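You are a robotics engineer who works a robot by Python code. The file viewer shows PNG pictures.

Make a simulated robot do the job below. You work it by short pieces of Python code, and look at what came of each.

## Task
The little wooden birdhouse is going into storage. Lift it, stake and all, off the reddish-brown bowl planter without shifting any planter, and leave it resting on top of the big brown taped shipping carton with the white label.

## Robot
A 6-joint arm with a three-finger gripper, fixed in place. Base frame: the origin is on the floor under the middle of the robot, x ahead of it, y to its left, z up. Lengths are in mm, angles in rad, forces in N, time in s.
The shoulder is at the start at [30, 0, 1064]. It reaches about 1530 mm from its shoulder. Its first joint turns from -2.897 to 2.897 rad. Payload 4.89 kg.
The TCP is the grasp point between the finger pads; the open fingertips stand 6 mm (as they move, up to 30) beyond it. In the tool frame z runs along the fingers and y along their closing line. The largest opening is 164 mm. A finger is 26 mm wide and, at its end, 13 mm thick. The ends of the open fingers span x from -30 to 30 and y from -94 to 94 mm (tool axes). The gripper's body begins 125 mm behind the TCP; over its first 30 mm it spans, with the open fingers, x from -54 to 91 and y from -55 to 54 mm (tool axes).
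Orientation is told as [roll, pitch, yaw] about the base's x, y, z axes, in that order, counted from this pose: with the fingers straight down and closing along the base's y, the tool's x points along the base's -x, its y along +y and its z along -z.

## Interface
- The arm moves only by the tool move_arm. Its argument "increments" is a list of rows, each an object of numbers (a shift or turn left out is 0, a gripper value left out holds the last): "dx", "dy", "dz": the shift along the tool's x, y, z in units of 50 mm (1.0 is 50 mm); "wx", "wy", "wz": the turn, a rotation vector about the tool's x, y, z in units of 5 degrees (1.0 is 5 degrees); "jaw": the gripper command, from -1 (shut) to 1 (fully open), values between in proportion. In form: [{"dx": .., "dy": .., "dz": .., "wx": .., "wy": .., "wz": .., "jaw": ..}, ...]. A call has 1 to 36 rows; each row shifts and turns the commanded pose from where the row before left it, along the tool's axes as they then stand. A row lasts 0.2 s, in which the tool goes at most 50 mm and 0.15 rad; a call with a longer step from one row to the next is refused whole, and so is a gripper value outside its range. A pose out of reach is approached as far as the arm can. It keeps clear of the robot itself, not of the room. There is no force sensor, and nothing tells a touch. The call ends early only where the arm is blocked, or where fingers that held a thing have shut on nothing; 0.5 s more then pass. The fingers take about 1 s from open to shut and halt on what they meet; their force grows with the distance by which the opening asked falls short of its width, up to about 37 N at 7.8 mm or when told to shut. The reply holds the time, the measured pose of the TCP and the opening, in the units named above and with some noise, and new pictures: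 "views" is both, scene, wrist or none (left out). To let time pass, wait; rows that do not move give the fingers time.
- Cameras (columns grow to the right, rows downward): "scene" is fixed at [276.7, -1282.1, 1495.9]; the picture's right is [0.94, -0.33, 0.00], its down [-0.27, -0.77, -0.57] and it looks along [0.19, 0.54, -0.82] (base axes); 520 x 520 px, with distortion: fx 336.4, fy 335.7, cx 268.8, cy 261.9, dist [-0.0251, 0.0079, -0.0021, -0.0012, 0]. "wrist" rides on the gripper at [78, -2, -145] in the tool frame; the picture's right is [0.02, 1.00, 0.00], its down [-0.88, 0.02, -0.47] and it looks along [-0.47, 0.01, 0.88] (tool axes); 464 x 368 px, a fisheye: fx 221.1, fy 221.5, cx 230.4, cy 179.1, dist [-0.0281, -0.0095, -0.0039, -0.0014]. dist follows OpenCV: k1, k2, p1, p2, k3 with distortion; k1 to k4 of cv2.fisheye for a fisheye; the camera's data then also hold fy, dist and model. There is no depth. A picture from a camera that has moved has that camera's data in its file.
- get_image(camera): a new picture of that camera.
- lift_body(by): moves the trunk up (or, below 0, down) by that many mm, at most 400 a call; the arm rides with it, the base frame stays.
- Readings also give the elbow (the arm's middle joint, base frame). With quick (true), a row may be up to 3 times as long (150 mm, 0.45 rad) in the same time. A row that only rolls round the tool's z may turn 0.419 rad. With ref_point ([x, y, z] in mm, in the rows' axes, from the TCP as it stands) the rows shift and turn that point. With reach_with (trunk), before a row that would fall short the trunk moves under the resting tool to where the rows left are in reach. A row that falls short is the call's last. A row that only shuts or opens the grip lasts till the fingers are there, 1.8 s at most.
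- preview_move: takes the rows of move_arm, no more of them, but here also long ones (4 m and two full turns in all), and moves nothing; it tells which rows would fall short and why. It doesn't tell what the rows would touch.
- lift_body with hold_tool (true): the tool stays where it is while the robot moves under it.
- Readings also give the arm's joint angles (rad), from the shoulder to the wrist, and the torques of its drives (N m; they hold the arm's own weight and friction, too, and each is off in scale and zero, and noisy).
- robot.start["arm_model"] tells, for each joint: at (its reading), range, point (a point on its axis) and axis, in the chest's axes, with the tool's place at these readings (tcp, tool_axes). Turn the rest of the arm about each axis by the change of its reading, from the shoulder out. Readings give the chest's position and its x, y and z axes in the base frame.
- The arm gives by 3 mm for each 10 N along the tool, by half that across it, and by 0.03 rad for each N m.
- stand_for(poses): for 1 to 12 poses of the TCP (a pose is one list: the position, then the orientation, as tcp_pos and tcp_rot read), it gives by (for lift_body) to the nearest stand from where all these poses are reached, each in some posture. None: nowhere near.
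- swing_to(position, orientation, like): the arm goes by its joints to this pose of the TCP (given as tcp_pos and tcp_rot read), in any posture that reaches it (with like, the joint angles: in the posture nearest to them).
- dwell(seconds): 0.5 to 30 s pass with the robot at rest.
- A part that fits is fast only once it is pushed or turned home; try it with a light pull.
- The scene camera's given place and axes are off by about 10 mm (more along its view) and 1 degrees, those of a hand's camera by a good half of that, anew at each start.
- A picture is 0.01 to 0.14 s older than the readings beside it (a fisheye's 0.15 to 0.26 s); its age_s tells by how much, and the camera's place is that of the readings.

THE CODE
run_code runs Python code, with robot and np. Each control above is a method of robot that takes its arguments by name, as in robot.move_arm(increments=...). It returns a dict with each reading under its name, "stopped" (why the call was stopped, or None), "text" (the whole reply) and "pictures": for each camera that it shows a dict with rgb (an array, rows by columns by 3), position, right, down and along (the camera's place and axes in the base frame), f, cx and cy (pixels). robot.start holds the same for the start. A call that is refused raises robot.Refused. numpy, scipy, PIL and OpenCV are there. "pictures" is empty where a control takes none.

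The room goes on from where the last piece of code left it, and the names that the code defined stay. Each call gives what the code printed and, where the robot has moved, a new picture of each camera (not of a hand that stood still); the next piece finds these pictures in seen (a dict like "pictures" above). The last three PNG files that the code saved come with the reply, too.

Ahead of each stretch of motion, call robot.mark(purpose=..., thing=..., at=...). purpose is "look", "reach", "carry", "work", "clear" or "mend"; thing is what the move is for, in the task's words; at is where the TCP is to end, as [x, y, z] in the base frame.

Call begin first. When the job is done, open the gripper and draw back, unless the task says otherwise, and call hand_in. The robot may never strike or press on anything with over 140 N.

Request:
begin()

```text
The code runs in /workdir/runs/start0.
t: 0.0
tcp_pos: [698.8, -200.3, 801.9]
tcp_rot: [0.001, 0.0, 0.0]
finger_gap: 163.5
joint angles: [0.29, 0.56, 0.0, 2.595, 0.0, 1.571, -0.29]
joint torques: [1.12, -37.87, -2.97, -13.23, 0.18, 0.24, -0.33]
elbow: [328.5, -88.6, 1567.5]
trunk travel left (down, up): [-111.0, 279.0]
chest position: [-1.2, 0.3, 1064.7]
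chest axes: [[1.0, -0.0002, 0.0], [0.0002, 1.0, 0.0], [0.0, 0.0, 1.0]]
at 0 s; pictures: scene, wrist
```

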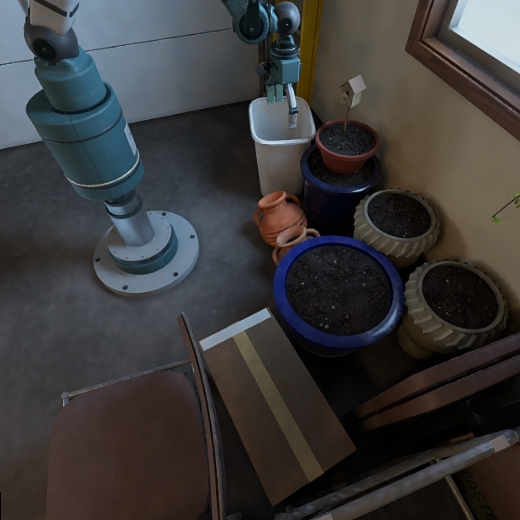

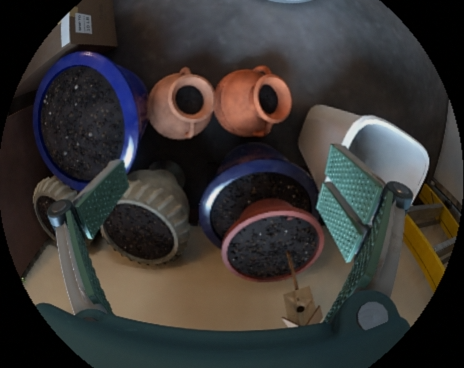

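```python
import numpy as np, cv2
from PIL import Image
s=robot.start
for k,v in s.items():
    if k not in('pictures',): print(k,v)
for c,p in s['pictures'].items():
    print(c,{k:v for k,v in p.items() if k!='rgb'})
def save(img,name,box=None,sc=3,gam=1.0):
    if box is not None:
        img=img[box[1]:box[3],box[0]:box[2]]
    img=(255*(img/255.)**gam).astype(np.uint8)
    Image.fromarray(cv2.resize(img,None,fx=sc,fy=sc,interpolation=cv2.INTER_CUBIC)).save(name)
save(s['pictures']['scene']['rgb'],'a.png',None,2,0.7)
save(s['pictures']['scene']['rgb'],'b.png',(300,60,400,190),8,0.7)
save(s['pictures']['wrist']['rgb'],'c.png',(210,180,350,340),6,0.7)
```

```text
stopped None
text t: 0.0
tcp_pos: [698.8, -200.3, 801.9]
tcp_rot: [0.001, 0.0, 0.0]
finger_gap: 163.5
joint angles: [0.29, 0.56, 0.0, 2.595, 0.0, 1.571, -0.29]
joint torques: [1.12, -37.87, -2.97, -13.23, 0.18, 0.24, -0.33]
elbow: [328.5, -88.6, 1567.5]
trunk travel left (down, up): [-111.0, 279.0]
chest position: [-1.2, 0.3, 1064.7]
chest axes: [[1.0, -0.0002, 0.0], [0.0002, 1.0, 0.0], [0.0, 0.0, 1.0]]
t 0.0
tcp_pos [698.8, -200.3, 801.9]
tcp_rot [0.001, 0.0, 0.0]
finger_gap 163.5
joint angles [0.29, 0.56, 0.0, 2.595, 0.0, 1.571, -0.29]
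joint torques [1.12, -37.87, -2.97, -13.23, 0.18, 0.24, -0.33]
elbow [328.5, -88.6, 1567.5]
trunk travel left (down, up) [-111.0, 279.0]
chest position [-1.2, 0.3, 1064.7]
chest axes [[1.0, -0.0002, 0.0], [0.0002, 1.0, 0.0], [0.0, 0.0, 1.0]]
arm_model {'at': [0.28972, 0.55973, 0.0, 2.59548, 0.0, 1.5708, -0.28955], 'range': [[-2.86234, 2.86234], [-0.90757, 1.46608], [0.0, 0.0], [0.48869, 2.9147], [-2.86234, 2.86234], [-2.00713, 2.00713], [-3.00197, 3.00197]], 'point': [[30.0, 0.0, -178.0], [30.0, 0.0, 0.0], [120.5, -27.0, 150.7], [331.7, -89.9, 502.3], [604.0, -171.1, 34.7], [699.9, -199.7, 34.7], [699.9, -199.7, -30.3]], 'axis': [[0.0, 0.0, -1.0], [0.0, 0.0, 0.0], [0.0, 0.0, 0.0], [0.0, 0.0, 0.0], [0.9583, -0.2857, 0.0], [0.2857, 0.9583, 0.0], [0.0001, -0.0001, -1.0]], 'slides': [False, False, False, False, False, False, False], 'tcp': [699.9, -199.7, -262.3], 'tool_axes': [[-1.0, 0.0002, -0.0001], [0.0002, 1.0, -0.0001], [0.0001, -0.0001, -1.0]]}
scene {'position': array([  276.7, -1282.1,  1495.9]), 'right': array([ 0.9436, -0.3311,  0.    ]), 'down': array([-0.2715, -0.7738, -0.5723]), 'along': array([ 0.1895,  0.54  , -0.82  ]), 'f': 336.4, 'cx': 268.8, 'cy': 261.9, 'fy': 335.7, 'dist': array([-0.0251,  0.0079, -0.0021, -0.0012,  0.    ]), 'model': 'radial', 'age_s': 0.034}
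wrist {'position': array([ 621.2, -200.6,  945.4]), 'right': array([-0.0188,  0.9998,  0.0018]), 'down': array([0.8801, 0.0157, 0.4746]), 'along': array([ 0.4745,  0.0105, -0.8802]), 'f': 221.1, 'cx': 230.4, 'cy': 179.1, 'fy': 221.5, 'dist': array([-0.0281, -0.0095, -0.0039, -0.0014]), 'model': 'fisheye', 'age_s': 0.186}
at 0 s; pictures: a.png, b.png, c.png
```

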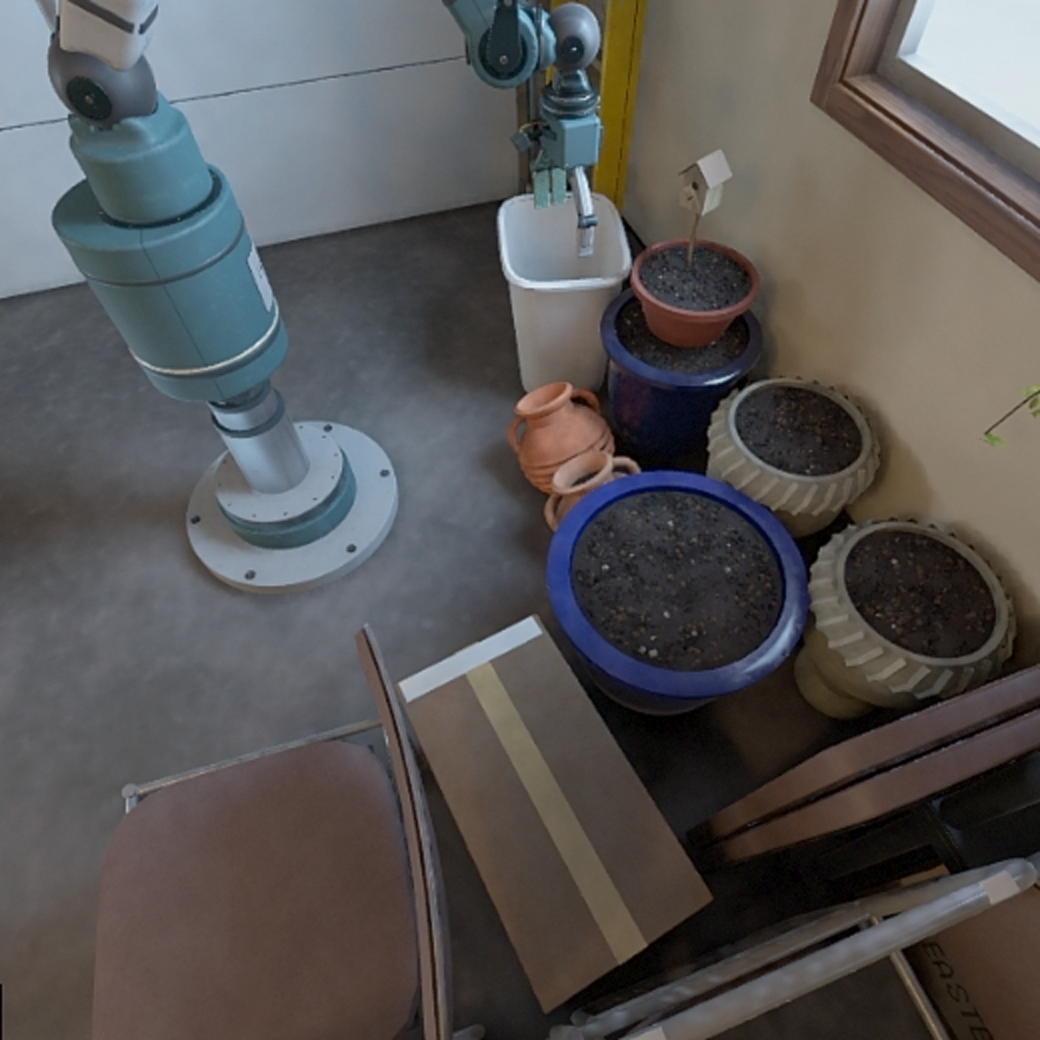

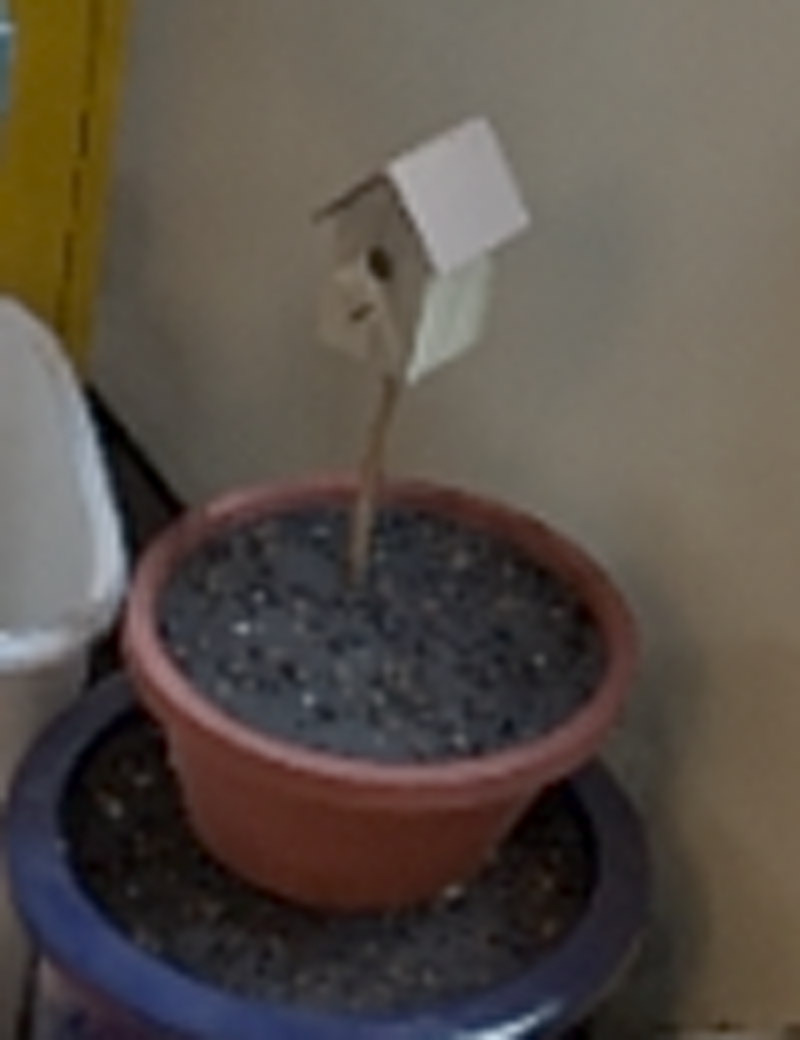

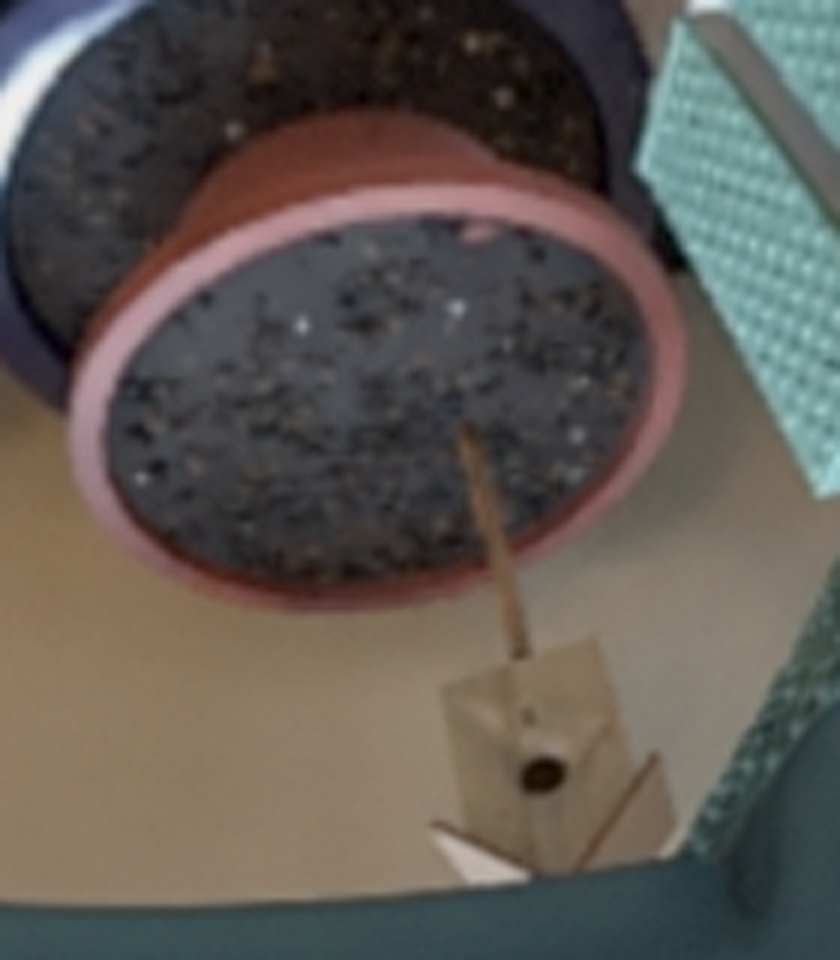

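```python
def ray(p,u,v):
    K=np.array([[p['f'],0,p['cx']],[0,p['fy'],p['cy']],[0,0,1.]])
    pt=np.array([[[u,v]]],float)
    if p['model']=='fisheye':
        n=cv2.fisheye.undistortPoints(pt,K,np.array(p['dist'],float))[0,0]
    else:
        n=cv2.undistortPoints(pt,K,np.array(p['dist'],float))[0,0]
    d=n[0]*p['right']+n[1]*p['down']+p['along']
    return np.array(p['position'],float),d/np.linalg.norm(d)
def proj(p,X):
    X=np.atleast_2d(np.array(X,float))-p['position']
    c=np.stack([X@p['right'],X@p['down'],X@p['along']],1)
    K=np.array([[p['f'],0,p['cx']],[0,p['fy'],p['cy']],[0,0,1.]])
    if p['model']=='fisheye':
        r=np.hypot(c[:,0],c[:,1]); th=np.arctan2(r,c[:,2]); k=p['dist']
        td=th*(1+k[0]*th**2+k[1]*th**4+k[2]*th**6+k[3]*th**8)
        return np.stack([p['cx']+p['f']*td*c[:,0]/r,p['cy']+p['fy']*td*c[:,1]/r],1)
    return cv2.projectPoints(c,np.zeros(3),np.zeros(3),K,np.array(p['dist'],float))[0][:,0]
def tri(*rs):
    A=np.zeros((3,3));b=np.zeros(3)
    for o,d in rs:
        M=np.eye(3)-np.outer(d,d);A+=M;b+=M@o
    X=np.linalg.solve(A,b)
    return X,[round(float(np.linalg.norm(np.cross(X-o,d))),1) for o,d in rs]
def onz(p,u,v,z):
    o,d=ray(p,u,v);return o+d*(z-o[2])/d[2]
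def avg(cam,n=8):
    ps=[robot.get_image(camera=cam)['pictures'][cam] for i in range(n)]
    p=dict(ps[-1]);p['rgb']=np.mean([q['rgb'].astype(float) for q in ps],0)
    for k in('position','right','down','along'):p[k]=np.mean([q[k] for q in ps],0)
    return p
S0=avg('scene');W0=avg('wrist')
np.set_printoptions(precision=1,suppress=True)
def zb(x,y,box,sc): return (box[0]+(x+.5)/sc-.5,box[1]+(y+.5)/sc-.5)
bs=(300,60);bw=(210,180)
for n,a,b in [('stake soil',(355,585),(467,428)),('hole',(379,263),(542,774)),('front bottom -y',(408,385),(442,688)),('front bottom +y',(320,338),(596,636)),('eave -y',(440,275),(432,823)),('eave +y',(313,218),(657,753)),('white1',(243,627),(457,308)),('white2',(308,699),(302,324))]:
    print(n,tri(ray(S0,*zb(*a,bs,8)),ray(W0,*zb(*b,bw,6))))
save(S0['rgb'],'a.png',(325,65,380,145),12,0.7)
save(W0['rgb'],'b.png',(0,0,160,130),6,0.6)
save(S0['rgb'],'c.png',(170,280,400,520),4,0.6)
```

```text
stake soil (array([1112. ,  -16.3,  498.8]), [5.3, 5.3])
hole (array([1077.6,  -32.1,  718.6]), [2.3, 2.3])
front bottom -y (array([1092.7,  -61.3,  662.3]), [1.3, 1.3])
front bottom +y (array([1069. ,    1. ,  659.6]), [2.3, 2.3])
eave -y (array([1089.3,  -74.9,  730.7]), [3.2, 3.2])
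eave +y (array([1055. ,    6.5,  728.1]), [2.3, 2.3])
white1 (array([1023. ,  -39.7,  505.1]), [5.3, 5.3])
white2 (array([1033. , -110.8,  501.5]), [4.3, 4.3])
at 0 s; pictures: a.png, b.png, c.png
```

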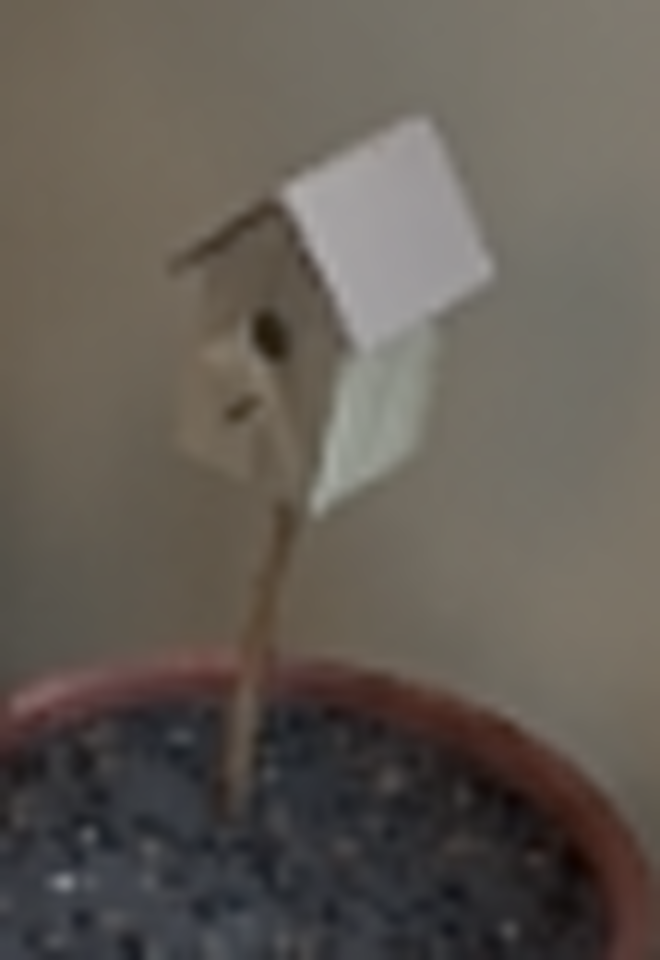

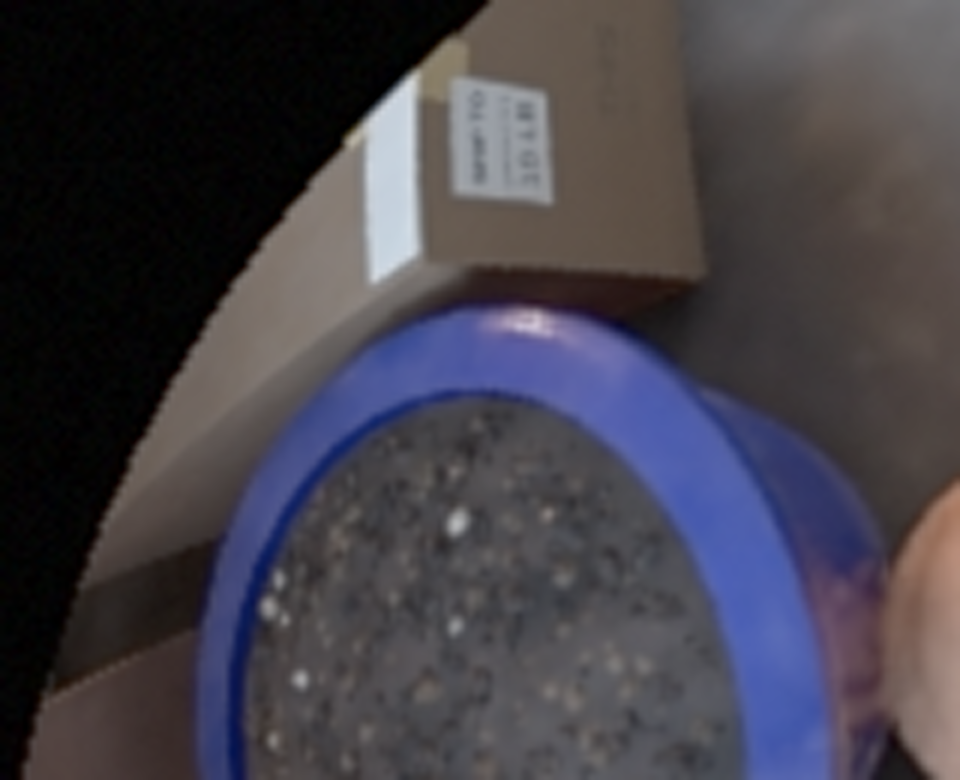

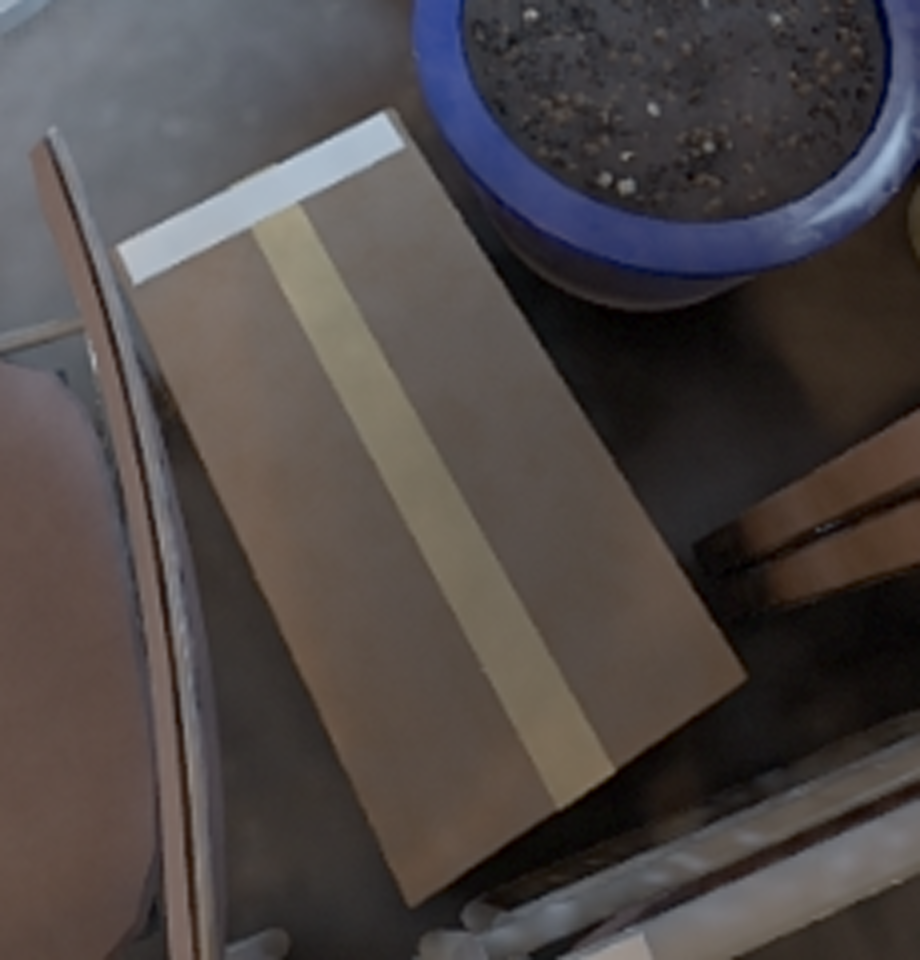

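```python
bc=(170,280)
for n,a,b in [('label c1',(385,111),(421,254)),('label c2',(406,146),(372,283)),('corner',(393,107),(426,262)),('tape',(299,202),(362,140))]:
    print(n,tri(ray(S0,*zb(*a,bc,4)),ray(W0,*zb(*b,(0,0),6))))
print('floor corner',onz(W0,*zb(706,277,(0,0),6),0))
for z in (340,380):
  print(z,[onz(S0,*zb(*a,bc,4),z) for a in [(393,107),(110,250),(412,908),(747,677)]])
bh=(325,65)
for n,a,z in [('ridge f',(281,192),775),('ridge b',(424,115),775),('eave f',(362,350),730),('eave b',(494,270),730),('bot f',(314,517),661),('bot b',(420,447),661),('bot f+',(175,443),661)]:
    print(n,onz(S0,*zb(*a,bh,12),z))
# chair back
for z in (700,800,900):
  print(z,[onz(S0,*a,z) for a in [(183,313),(203,365),(215,420),(222,480),(222,519)]])
for z in (450,):
  print(z,[onz(S0,*a,z) for a in [(65,395),(190,362),(50,440),(205,440)]])
save(S0['rgb'],'a.png',(260,300,520,520),4,0.5)
save(S0['rgb'],'b.png',(0,280,280,520),4,0.6)
save(W0['rgb'],'c.png',None,2.5,0.55)
```

```text
label c1 (array([ 456.3, -721.1,  349.3]), [5.2, 5.2])
label c2 (array([ 461.9, -762.4,  350.1]), [6.0, 6.0])
corner (array([ 463.8, -718.4,  347.7]), [6.6, 6.6])
tape (array([ 353.7, -784.3,  351.7]), [3.4, 3.4])
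floor corner [ 459.  -711.6    0. ]
340 [array([ 471.4, -716.7,  340. ]), array([ 183.5, -768.8,  340. ]), array([  276.6, -1316.8,   340. ]), array([  565.2, -1265.9,   340. ])]
380 [array([ 464.7, -736.2,  380. ]), array([ 186.7, -786.6,  380. ]), array([  276.6, -1315.6,   380. ]), array([  555.2, -1266.5,   380. ])]
ridge f [1070.3  -34.4  775. ]
ridge b [1144.9   -1.6  775. ]
eave f [1095.6  -66.7  730. ]
eave b [1168.1  -32.6  730. ]
bot f [1096.4  -57.1  661. ]
bot b [1157.4  -26.9  661. ]
bot f+ [1069.9    5.8  661. ]
700 [array([ 195.1, -837.9,  700. ]), array([ 213.2, -989.7,  700. ]), array([  210.2, -1117.6,   700. ]), array([  195.8, -1231.1,   700. ]), array([  179.4, -1292.5,   700. ])]
800 [array([ 205.3, -893.7,  800. ]), array([  221.2, -1026.4,   800. ]), array([  218.6, -1138.3,   800. ]), array([  205.9, -1237.5,   800. ]), array([  191.7, -1291.2,   800. ])]
900 [array([ 215.6, -949.5,  900. ]), array([  229.2, -1063.2,   900. ]), array([  226.9, -1158.9,   900. ]), array([  216.1, -1243.9,   900. ]), array([  203.9, -1289.9,   900. ])]
450 [array([-218.6, -852.4,  450. ]), array([ 156.8, -875.1,  450. ]), array([-259.8, -966.8,  450. ]), array([  150.2, -1107.2,   450. ])]
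at 0 s; pictures: a.png, b.png, c.png
```

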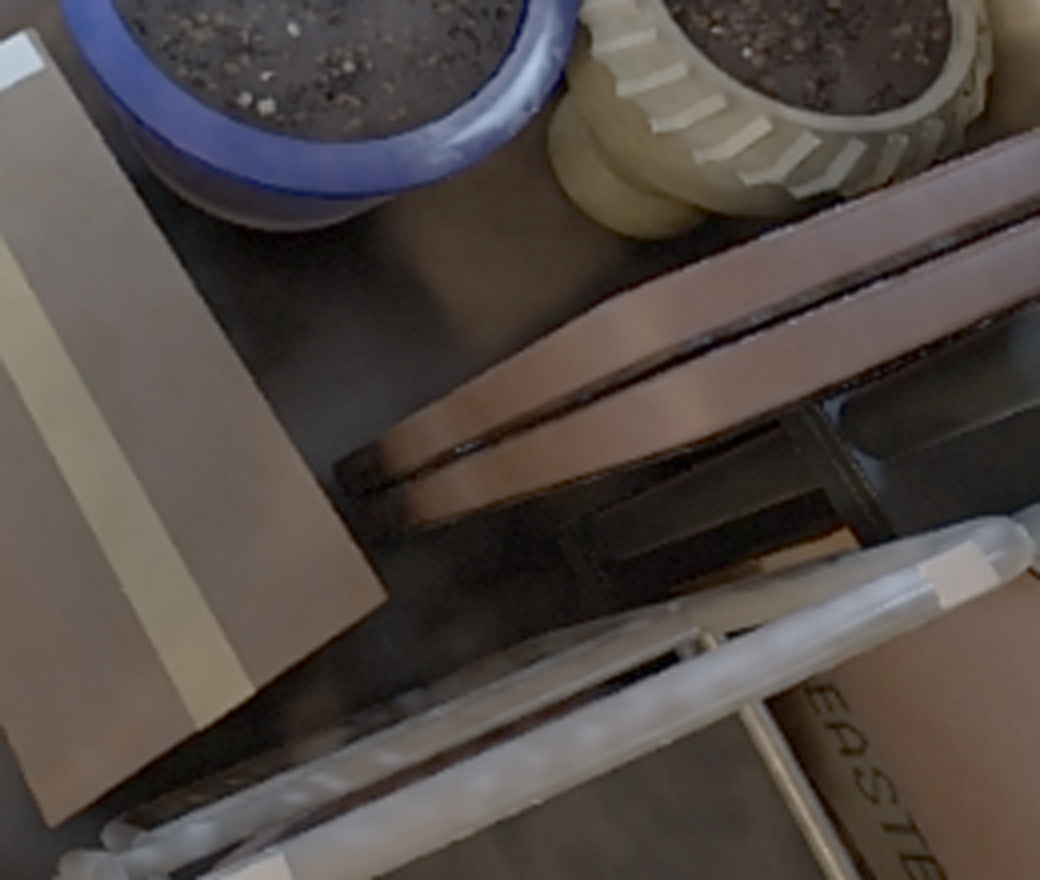

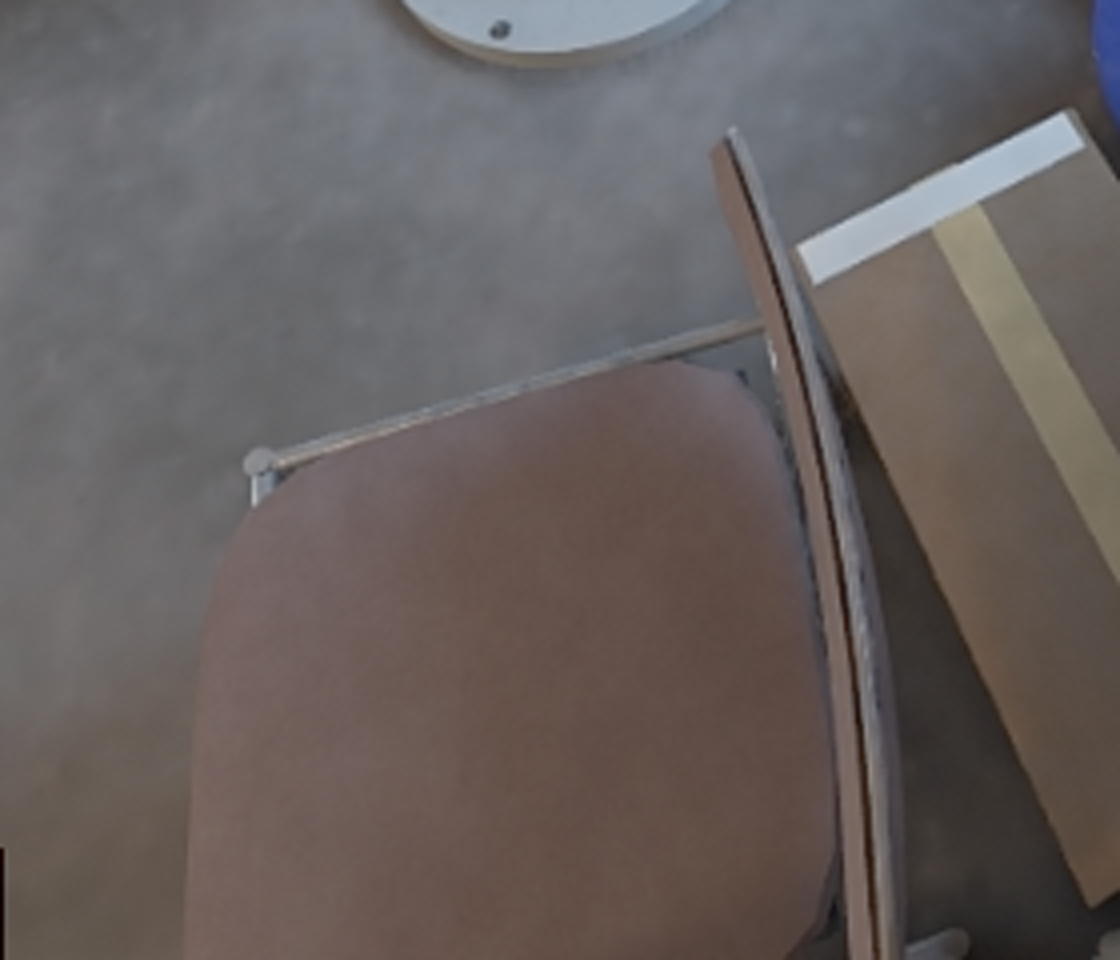

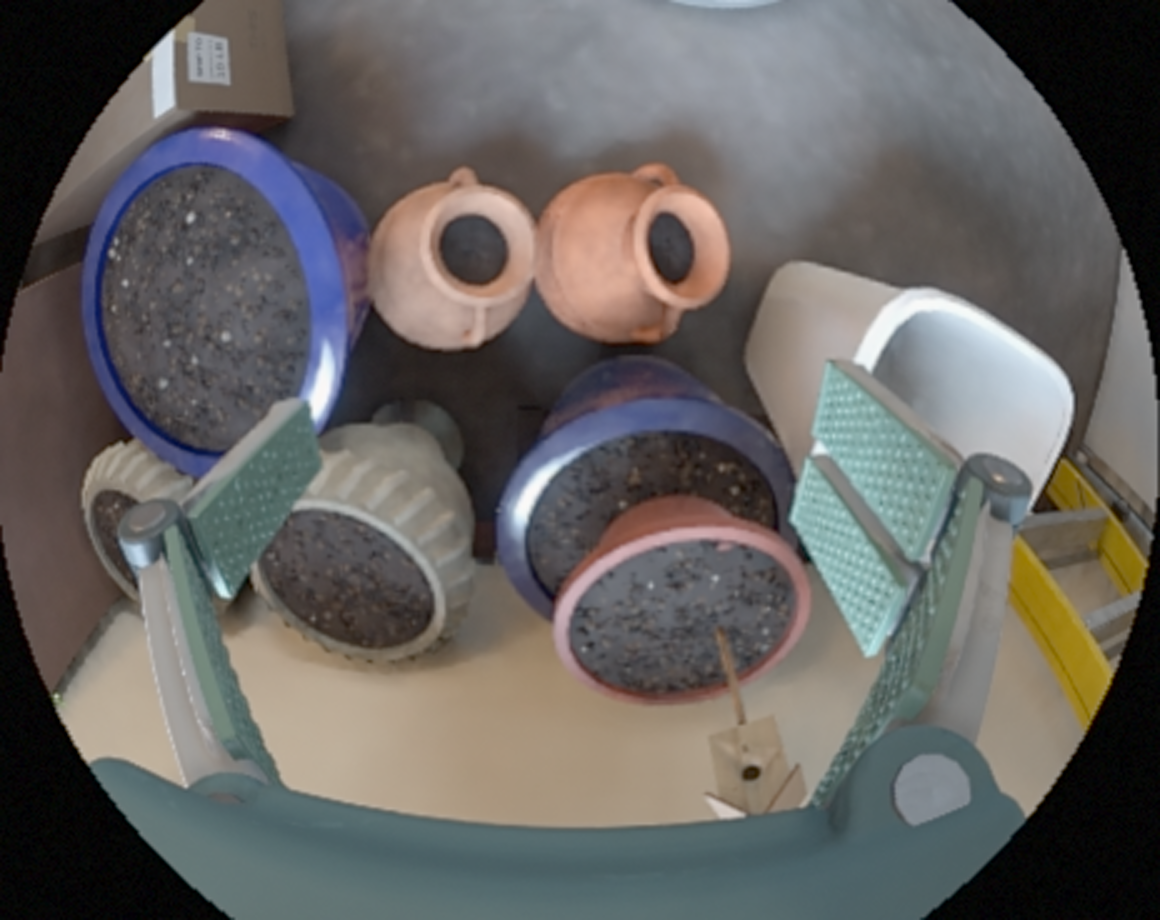

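```python
from scipy.spatial.transform import Rotation as Rot, Slerp, RotationSpline
from scipy.interpolate import CubicSpline, PchipInterpolator
R0=np.diag([-1.,1,-1])
def Rof(rpy): return Rot.from_euler('xyz',rpy).as_matrix()@R0
def rpyof(R): return Rot.from_matrix(R@R0.T).as_euler('xyz')
def Raz(az,down): # heading az, fingers 'down' degrees under the horizontal
    return Rof([0,np.radians(down-90),np.radians(az)])
def arm(p,R,zc):
    w=np.array(p)-297*R[:,2]; r=np.hypot(w[0]-30,w[1])-100; h=w[2]-zc; D=np.hypot(r,h); la=np.arctan2(r,h)
    return w,round(la-np.arccos((593**2+D*D-547**2)/(2*593*D)),3),round(la+np.arccos((547**2+D*D-593**2)/(2*547*D)),3)
C=np.array([1112,-16,688.]); AZ=23
u=np.array([np.cos(np.radians(AZ)),np.sin(np.radians(AZ)),0])
for zc in (1064,984,964):
    print(zc)
    for back,dn,dz in[(110,18,15),(95,15,10),(50,8,3),(6,5,0)]:
        print('  ',back,dn,arm(C-back*u+[0,0,dz],Raz(AZ,dn),zc))
    print('  place',arm([405,-1030,388],Raz(-80,90),zc))
poses=[list(C-110*u+[0,0,15])+list(rpyof(Raz(AZ,18))),list(C-6*u)+list(rpyof(Raz(AZ,5))),list(C-6*u+[0,0,160])+list(rpyof(Raz(AZ,5))),[405,-1030,388]+list(rpyof(Raz(-80,90)))]
print(robot.stand_for(poses=[[float(x) for x in p] for p in poses])['text'])
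# surroundings
for n,a,b in [('bin rim near corner',(255,139),(365,117)),]:
    print(n,tri(ray(S0,*a),ray(W0,*b)))
print('wall/floor',onz(W0,195,226,0),onz(W0,47,246,0))
```

```text
1064
   110 18 (array([ 750.7, -169.3,  794.8]), np.float64(1.105), np.float64(2.938))
   95 15 (array([ 760.5, -165.2,  774.9]), np.float64(1.142), np.float64(2.94))
   50 8 (array([ 795.2, -150.5,  732.3]), np.float64(1.224), np.float64(2.916))
   6 5 (array([ 834.1, -133.9,  713.9]), np.float64(1.269), np.float64(2.866))
  place (array([  405., -1030.,   685.]), np.float64(1.587), np.float64(2.313))
984
   110 18 (array([ 750.7, -169.3,  794.8]), np.float64(0.968), np.float64(2.86))
   95 15 (array([ 760.5, -165.2,  774.9]), np.float64(1.006), np.float64(2.868))
   50 8 (array([ 795.2, -150.5,  732.3]), np.float64(1.092), np.float64(2.857))
   6 5 (array([ 834.1, -133.9,  713.9]), np.float64(1.14), np.float64(2.813))
  place (array([  405., -1030.,   685.]), np.float64(1.458), np.float64(2.303))
964
   110 18 (array([ 750.7, -169.3,  794.8]), np.float64(0.934), np.float64(2.838))
   95 15 (array([ 760.5, -165.2,  774.9]), np.float64(0.972), np.float64(2.846))
   50 8 (array([ 795.2, -150.5,  732.3]), np.float64(1.059), np.float64(2.839))
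   6 5 (array([ 834.1, -133.9,  713.9]), np.float64(1.108), np.float64(2.797))
  place (array([  405., -1030.,   685.]), np.float64(1.429), np.float64(2.297))
by: -100.0
bin rim near corner (array([700.9, 147.5, 454.8]), [3.3, 3.3])
wall/floor [1434.6 -383.5    0. ] [ 1868.5 -1885.5     0. ]
at 0 s; pictures: scene, wrist
```

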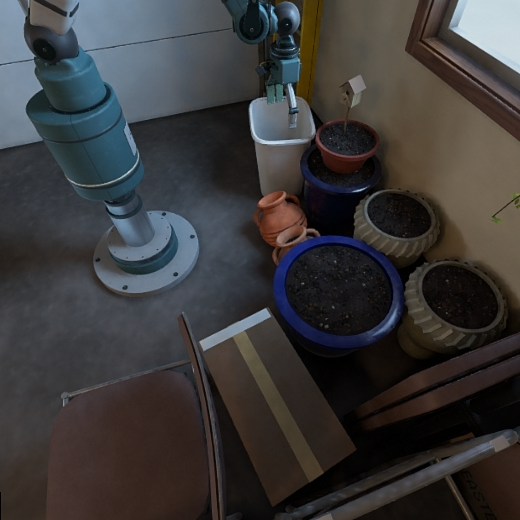

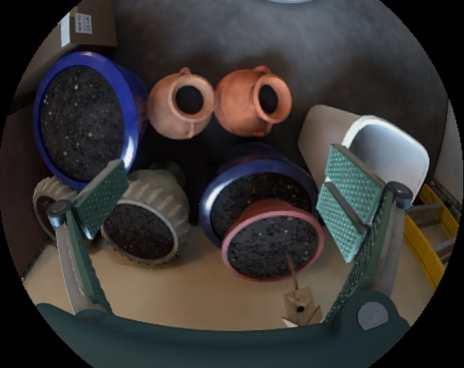

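```python
last=robot.start
def pose(): return np.array(last['tcp_pos'],float),Rof(last['tcp_rot'])
def rows_from(ps,Rs,jaws=None):
    rows=[]
    for i in range(1,len(ps)):
        d=Rs[i-1].T@(ps[i]-ps[i-1])/50; w=np.degrees(Rot.from_matrix(Rs[i-1].T@Rs[i]).as_rotvec())/5
        r=dict(zip(('dx','dy','dz','wx','wy','wz'),[float(x) for x in list(d)+list(w)]))
        if jaws is not None: r['jaw']=float(jaws[i])
        rows.append(r)
    return rows
def ease(n,a=0.25):
    t=(np.arange(n)+.5)/n; v=np.minimum(1,np.minimum(t,1-t)/a); return np.r_[0,np.cumsum(v)]/v.sum()
def path(wps,n,a=0.25,start=None):
    p0,Rr=start if start is not None else pose()
    P=np.array([p0]+[w[0] for w in wps],float); RR=Rot.from_matrix([Rr]+[w[1] for w in wps])
    seg=[max(np.linalg.norm(P[i+1]-P[i])/50,(RR[i].inv()*RR[i+1]).magnitude()/0.15,1e-3) for i in range(len(P)-1)]
    k=np.r_[0,np.cumsum(seg)];k/=k[-1]; t=np.clip(ease(n,a),0,1)
    ps=PchipInterpolator(k,P)(t)
    Rs=(Slerp(k,RR)(t)).as_matrix()
    return ps,Rs
def jaw_of(gap): return gap/82-1
def go(rows,views='none',**kw):
    global last
    last=robot.move_arm(increments=rows,views=views,**kw); print(last['text']); print('stopped',last['stopped']); return last
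pre=C-110*u+[0,0,15]
robot.mark(purpose='reach',thing='little wooden birdhouse',at=[float(x) for x in pre])
last=robot.lift_body(by=-100); print(last['text'])
ps,Rs=path([(pre,Raz(AZ,18))],15)
rows=rows_from(ps,Rs,np.linspace(1,jaw_of(130),len(ps)))
pv=robot.preview_move(increments=rows);print(pv['text'])
```

```text
t: 1.8
tcp_pos: [700.1, -199.3, 702.9]
tcp_rot: [0.001, 0.0, 0.0]
finger_gap: 163.5
joint angles: [0.29, 0.56, 0.0, 2.595, 0.0, 1.571, -0.29]
joint torques: [1.04, -38.44, -4.0, -12.81, 0.12, 0.31, -0.34]
elbow: [331.0, -89.7, 1466.2]
trunk travel left (down, up): [-11.0, 379.0]
chest position: [0.1, 0.6, 963.9]
chest axes: [[1.0, 0.0, -0.0001], [0.0, 1.0, 0.0], [0.0001, 0.0, 1.0]]
every row is in reach
at 2 s; pictures: scene, wrist
```

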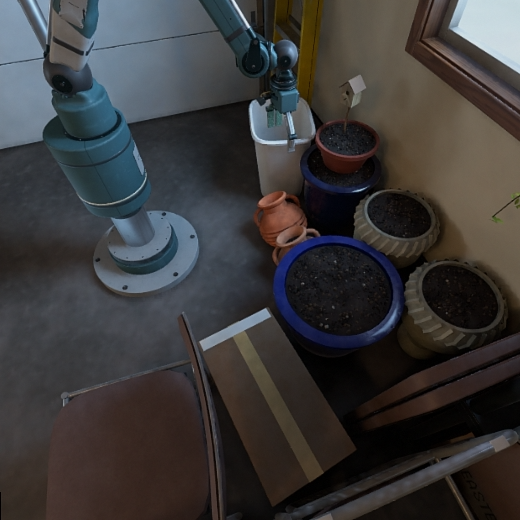

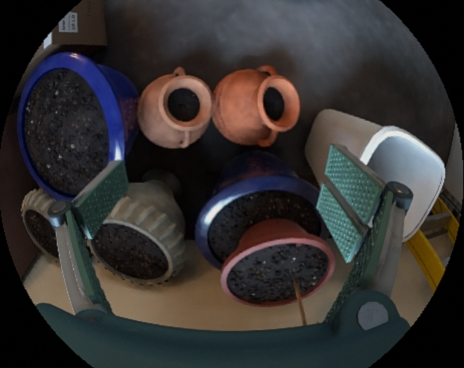

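```python
W1=avg('wrist',6)
go(rows)
W2=avg('wrist');S2=avg('scene')
save(W2['rgb'],'a.png',(150,130,320,368),5,0.7)
save(S2['rgb'],'b.png',(210,40,400,200),6,0.7)
print({k:v for k,v in W2.items() if k!='rgb'})
```

```text
t: 5.3
tcp_pos: [1011.0, -59.6, 702.1]
tcp_rot: [-0.004, -1.251, 0.409]
finger_gap: 130.0
joint angles: [0.234, 0.934, 0.0, 2.836, 1.063, 0.702, -1.169]
joint torques: [-0.04, -46.61, -3.65, -10.48, 2.42, -1.34, -0.33]
elbow: [493.1, -105.3, 1317.0]
joints allow a turn about the tool's z of: [4.189, -1.745]
trunk travel left (down, up): [-11.0, 379.0]
chest position: [-0.0, 0.6, 963.8]
chest axes: [[1.0, 0.0, 0.0], [0.0, 1.0, 0.0], [0.0, 0.0, 1.0]]
stopped None
{'position': array([ 862.7, -125.7,  672.5]), 'right': array([-0.4,  0.9, -0. ]), 'down': array([-0.2, -0. ,  1. ]), 'along': array([0.9, 0.4, 0.2]), 'f': 221.1, 'cx': 230.4, 'cy': 179.1, 'fy': 221.5, 'dist': array([-0., -0., -0., -0.]), 'model': 'fisheye', 'age_s': 0.202}
at 5 s; pictures: scene, wrist, a.png, b.png
```

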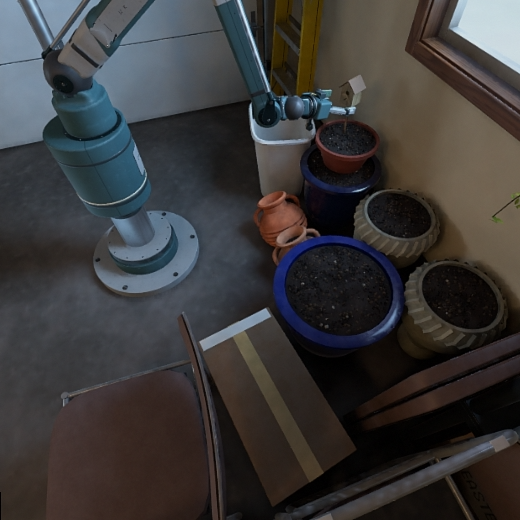

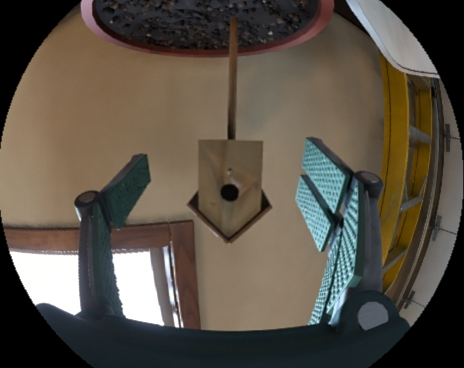

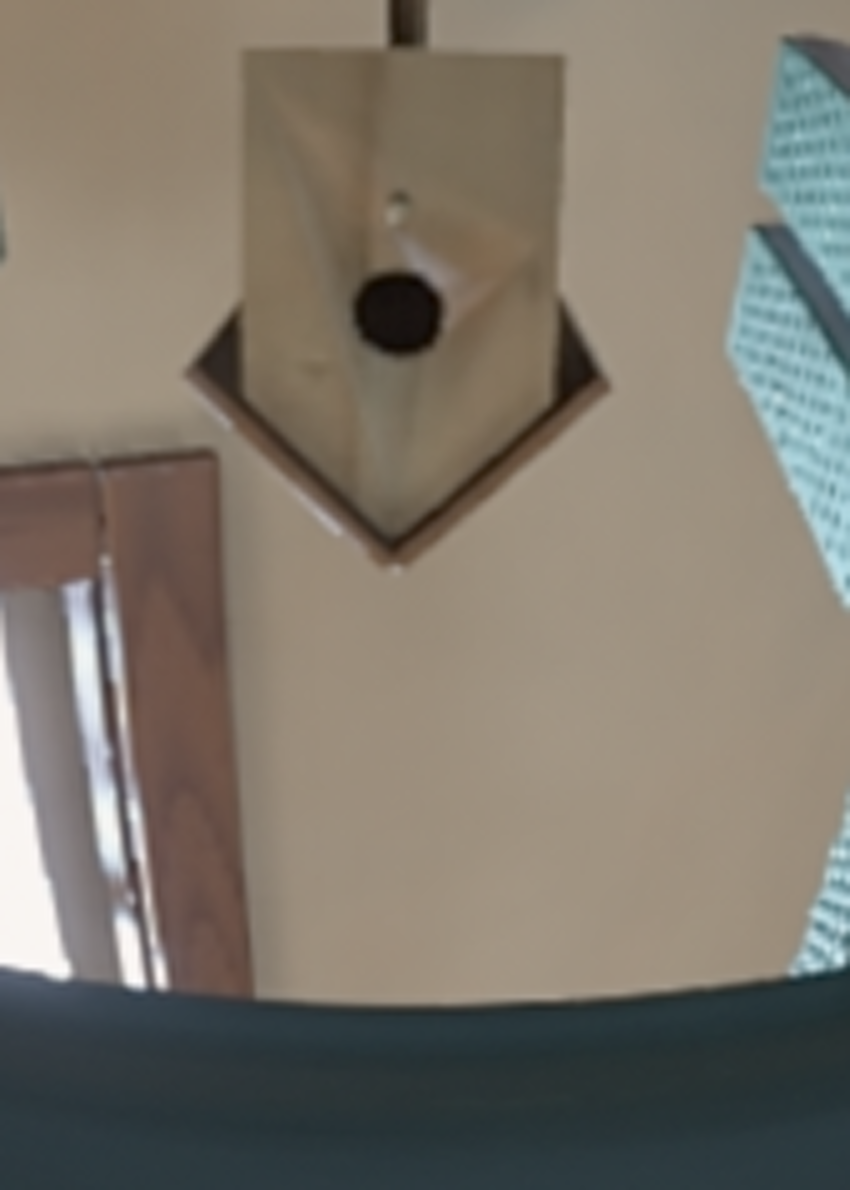

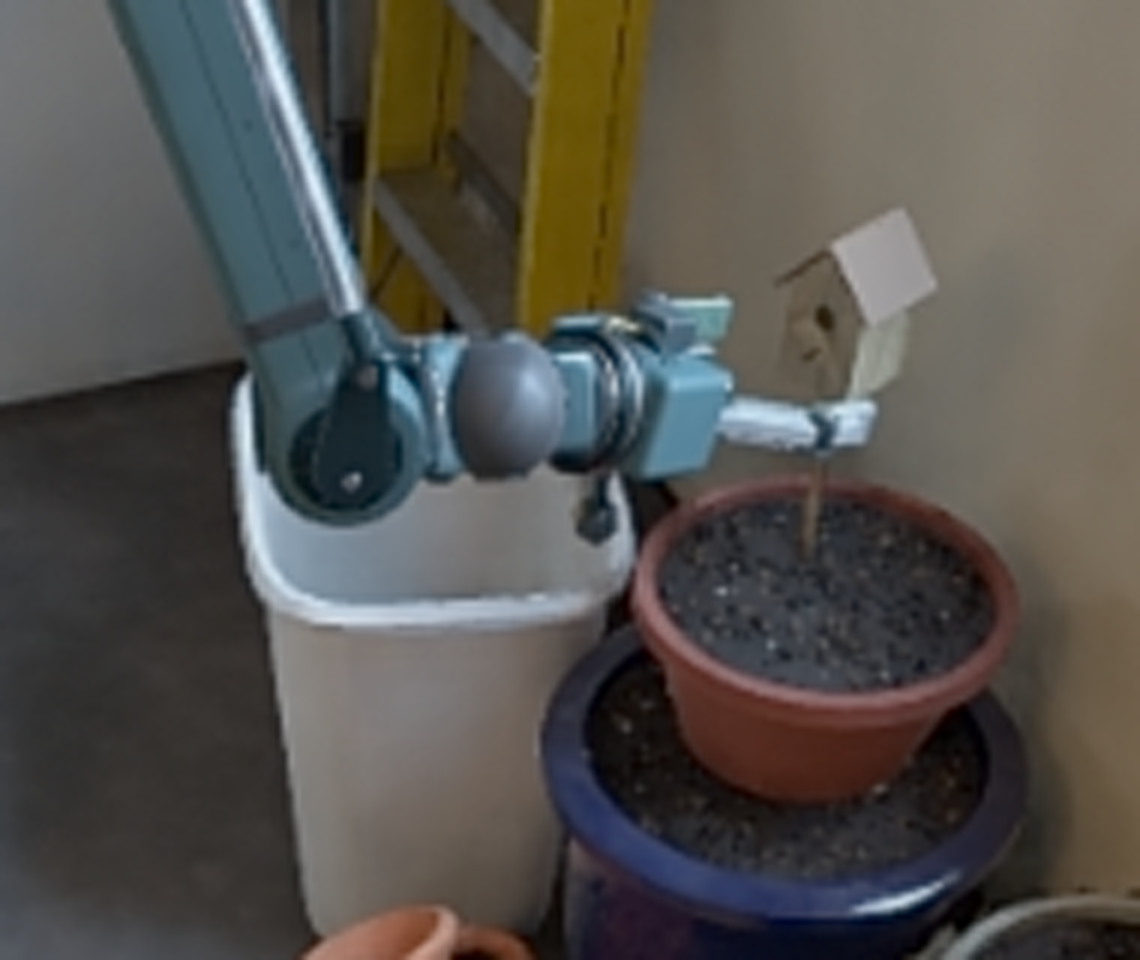

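```python
b2=(150,130)
v=np.array([-u[1],u[0],0])
def loc(X): return np.array([(X-C)@u,(X-C)@v,X[2]])
for n,a,b,c in [('hole',(379,263),(542,774),(398,312)),('fb-',(408,385),(442,688),(243,48)),('fb+',(320,338),(596,636),(565,55)),('eave-',(440,275),(432,823),(185,373)),('eave+',(313,218),(657,753),(612,384))]:
    X,e=tri(ray(W0,*zb(*b,bw,6)),ray(W2,*zb(*c,b2,5)));Y,e2=tri(ray(S0,*zb(*a,bs,8)),ray(W2,*zb(*c,b2,5)))
    print(n,loc(X),e,loc(Y),e2)
X,e=tri(ray(W0,*zb(467,428,bw,6)),ray(W2,233.5,19));print('soil',loc(X),e)
for n,a,c in [('ridge f',(281,192),(397,573)),('eave b-',(494,270),(240,300))]:
    Y,e2=tri(ray(S0,*zb(*a,bh,12)),ray(W2,*zb(*c,b2,5)));print(n,loc(Y),e2)
def onplane(p,uv,P,n):
    o,d=ray(p,*uv);return o+d*((P-o)@n)/(d@n)
for n,a,vv in [('ridge f',(281,192),0),('ridge b',(424,115),0),('eave f',(362,350),-45),('eave b',(494,270),-45),('bot f',(314,517),-34),('bot b',(420,447),-34),('stake top',(283,505),0),('stake bot',(232,815),0)]:
    print(n,loc(onplane(S0,zb(*a,bh,12),C+vv*v,v)))
for uv in [(231.3,138),(232.5,80),(233.5,20)]: print(loc(onplane(W2,uv,C,u)))
p,R=pose()
print('finger tip in scene px', (proj(S2,[p+R@[0,-71,zz] for zz in (6,15,25)])-[210,40]+.5)*6)
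for uv,yy in [((147,154),-65),((150,181),-65),((306,137),65),((302,168),65),((300,175),65),((295,200),65),((320,252),65),((115,227),-65)]:
    print('pad',R.T@(onplane(W2,uv,p+R[:,1]*yy,R[:,1])-p))
save(W2['rgb'],'a.png',(190,0,280,150),6,0.7)
```

```text
hole [-54.7  -1.2 724. ] [0.1, 0.1] [-42.8  -2.9 725.4] [2.3, 2.3]
fb- [-54.  -32.7 671.6] [0.4, 0.4] [-40.9 -36.5 669.6] [2.5, 2.5]
fb+ [-57.   31.  671.4] [0.7, 0.7] [-40.   30.  669.1] [3.7, 3.7]
eave- [-62.6 -43.6 735.7] [0.1, 0.1] [-48.9 -47.6 738.7] [1.7, 1.7]
eave+ [-65.2  41.5 735.6] [0.1, 0.1] [-52.6  40.6 737.2] [3.9, 3.9]
soil [-34.8   0.4 522.3] [1.2, 1.2]
ridge f [-53.9  -3.  781. ] [3.3, 3.3]
eave b- [ 29.  -46.  740.4] [1.5, 1.5]
ridge f [-44.6  -0.  774.4]
ridge b [ 35.3   0.  775.3]
eave f [-42.1 -45.  734.5]
eave b [ 32.4 -45.  737.4]
bot f [-33.8 -34.  663.3]
bot b [ 27.5 -34.  667.4]
stake top [ -4.6  -0.  641.9]
stake bot [  3.5   0.  503.7]
[  0.    0.4 669.3]
[ -0.    0.2 595.3]
[  0.   -0.3 502.5]
finger tip in scene px [[835.3 417.8]
 [842.2 417.1]
 [849.8 416.3]]
pad [ 18.7 -65.    5.3]
pad [ -3.7 -65.    3.2]
pad [26.5 65.  33.1]
pad [-2.5 65.  30.8]
pad [-10.7  65.   32.8]
pad [-39.   65.   33.2]
pad [-33.6  65.  -43.5]
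pad [  2.7 -65.  -61.9]
at 5 s; pictures: a.png
```

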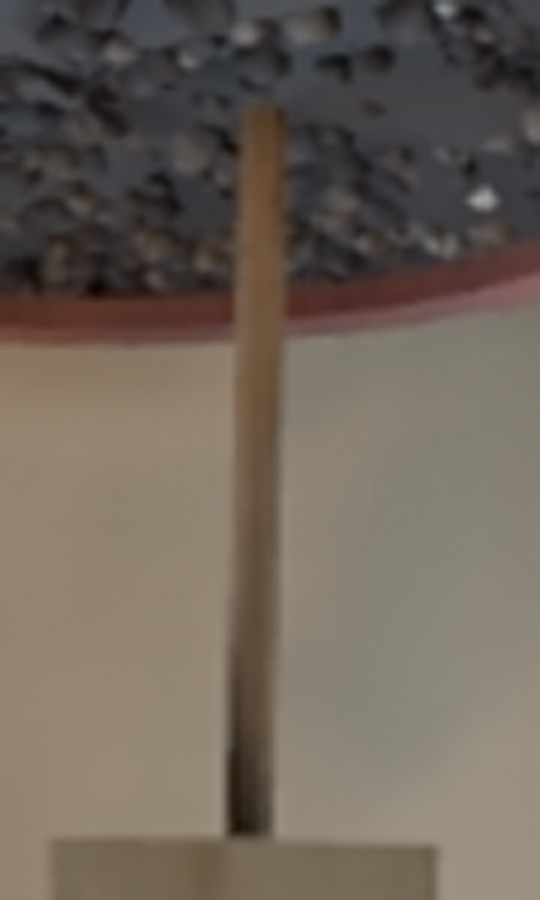

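```python
def crop(img,box,sc,gam=0.7):
    im=img[box[1]:box[3],box[0]:box[2]];im=(255*(im/255.)**gam).astype(np.uint8)
    return cv2.resize(im,None,fx=sc,fy=sc,interpolation=cv2.INTER_CUBIC)
Image.fromarray(np.hstack([crop(W1['rgb'],(65,135,140,270),7),crop(W1['rgb'],(310,135,390,270),7)])).save('a.png')
Image.fromarray(np.hstack([crop(W2['rgb'],(85,125,160,260),7),crop(W2['rgb'],(285,125,365,260),7)])).save('b.png')
Image.fromarray(np.vstack([crop(W0['rgb'],(215,195,345,285),8),crop(W1['rgb'],(215,220,345,330),8)[:720],crop(W2['rgb'],(80,0,340,65),4)])).save('c.png')
```

```text
at 5 s; pictures: a.png, b.png, c.png
```

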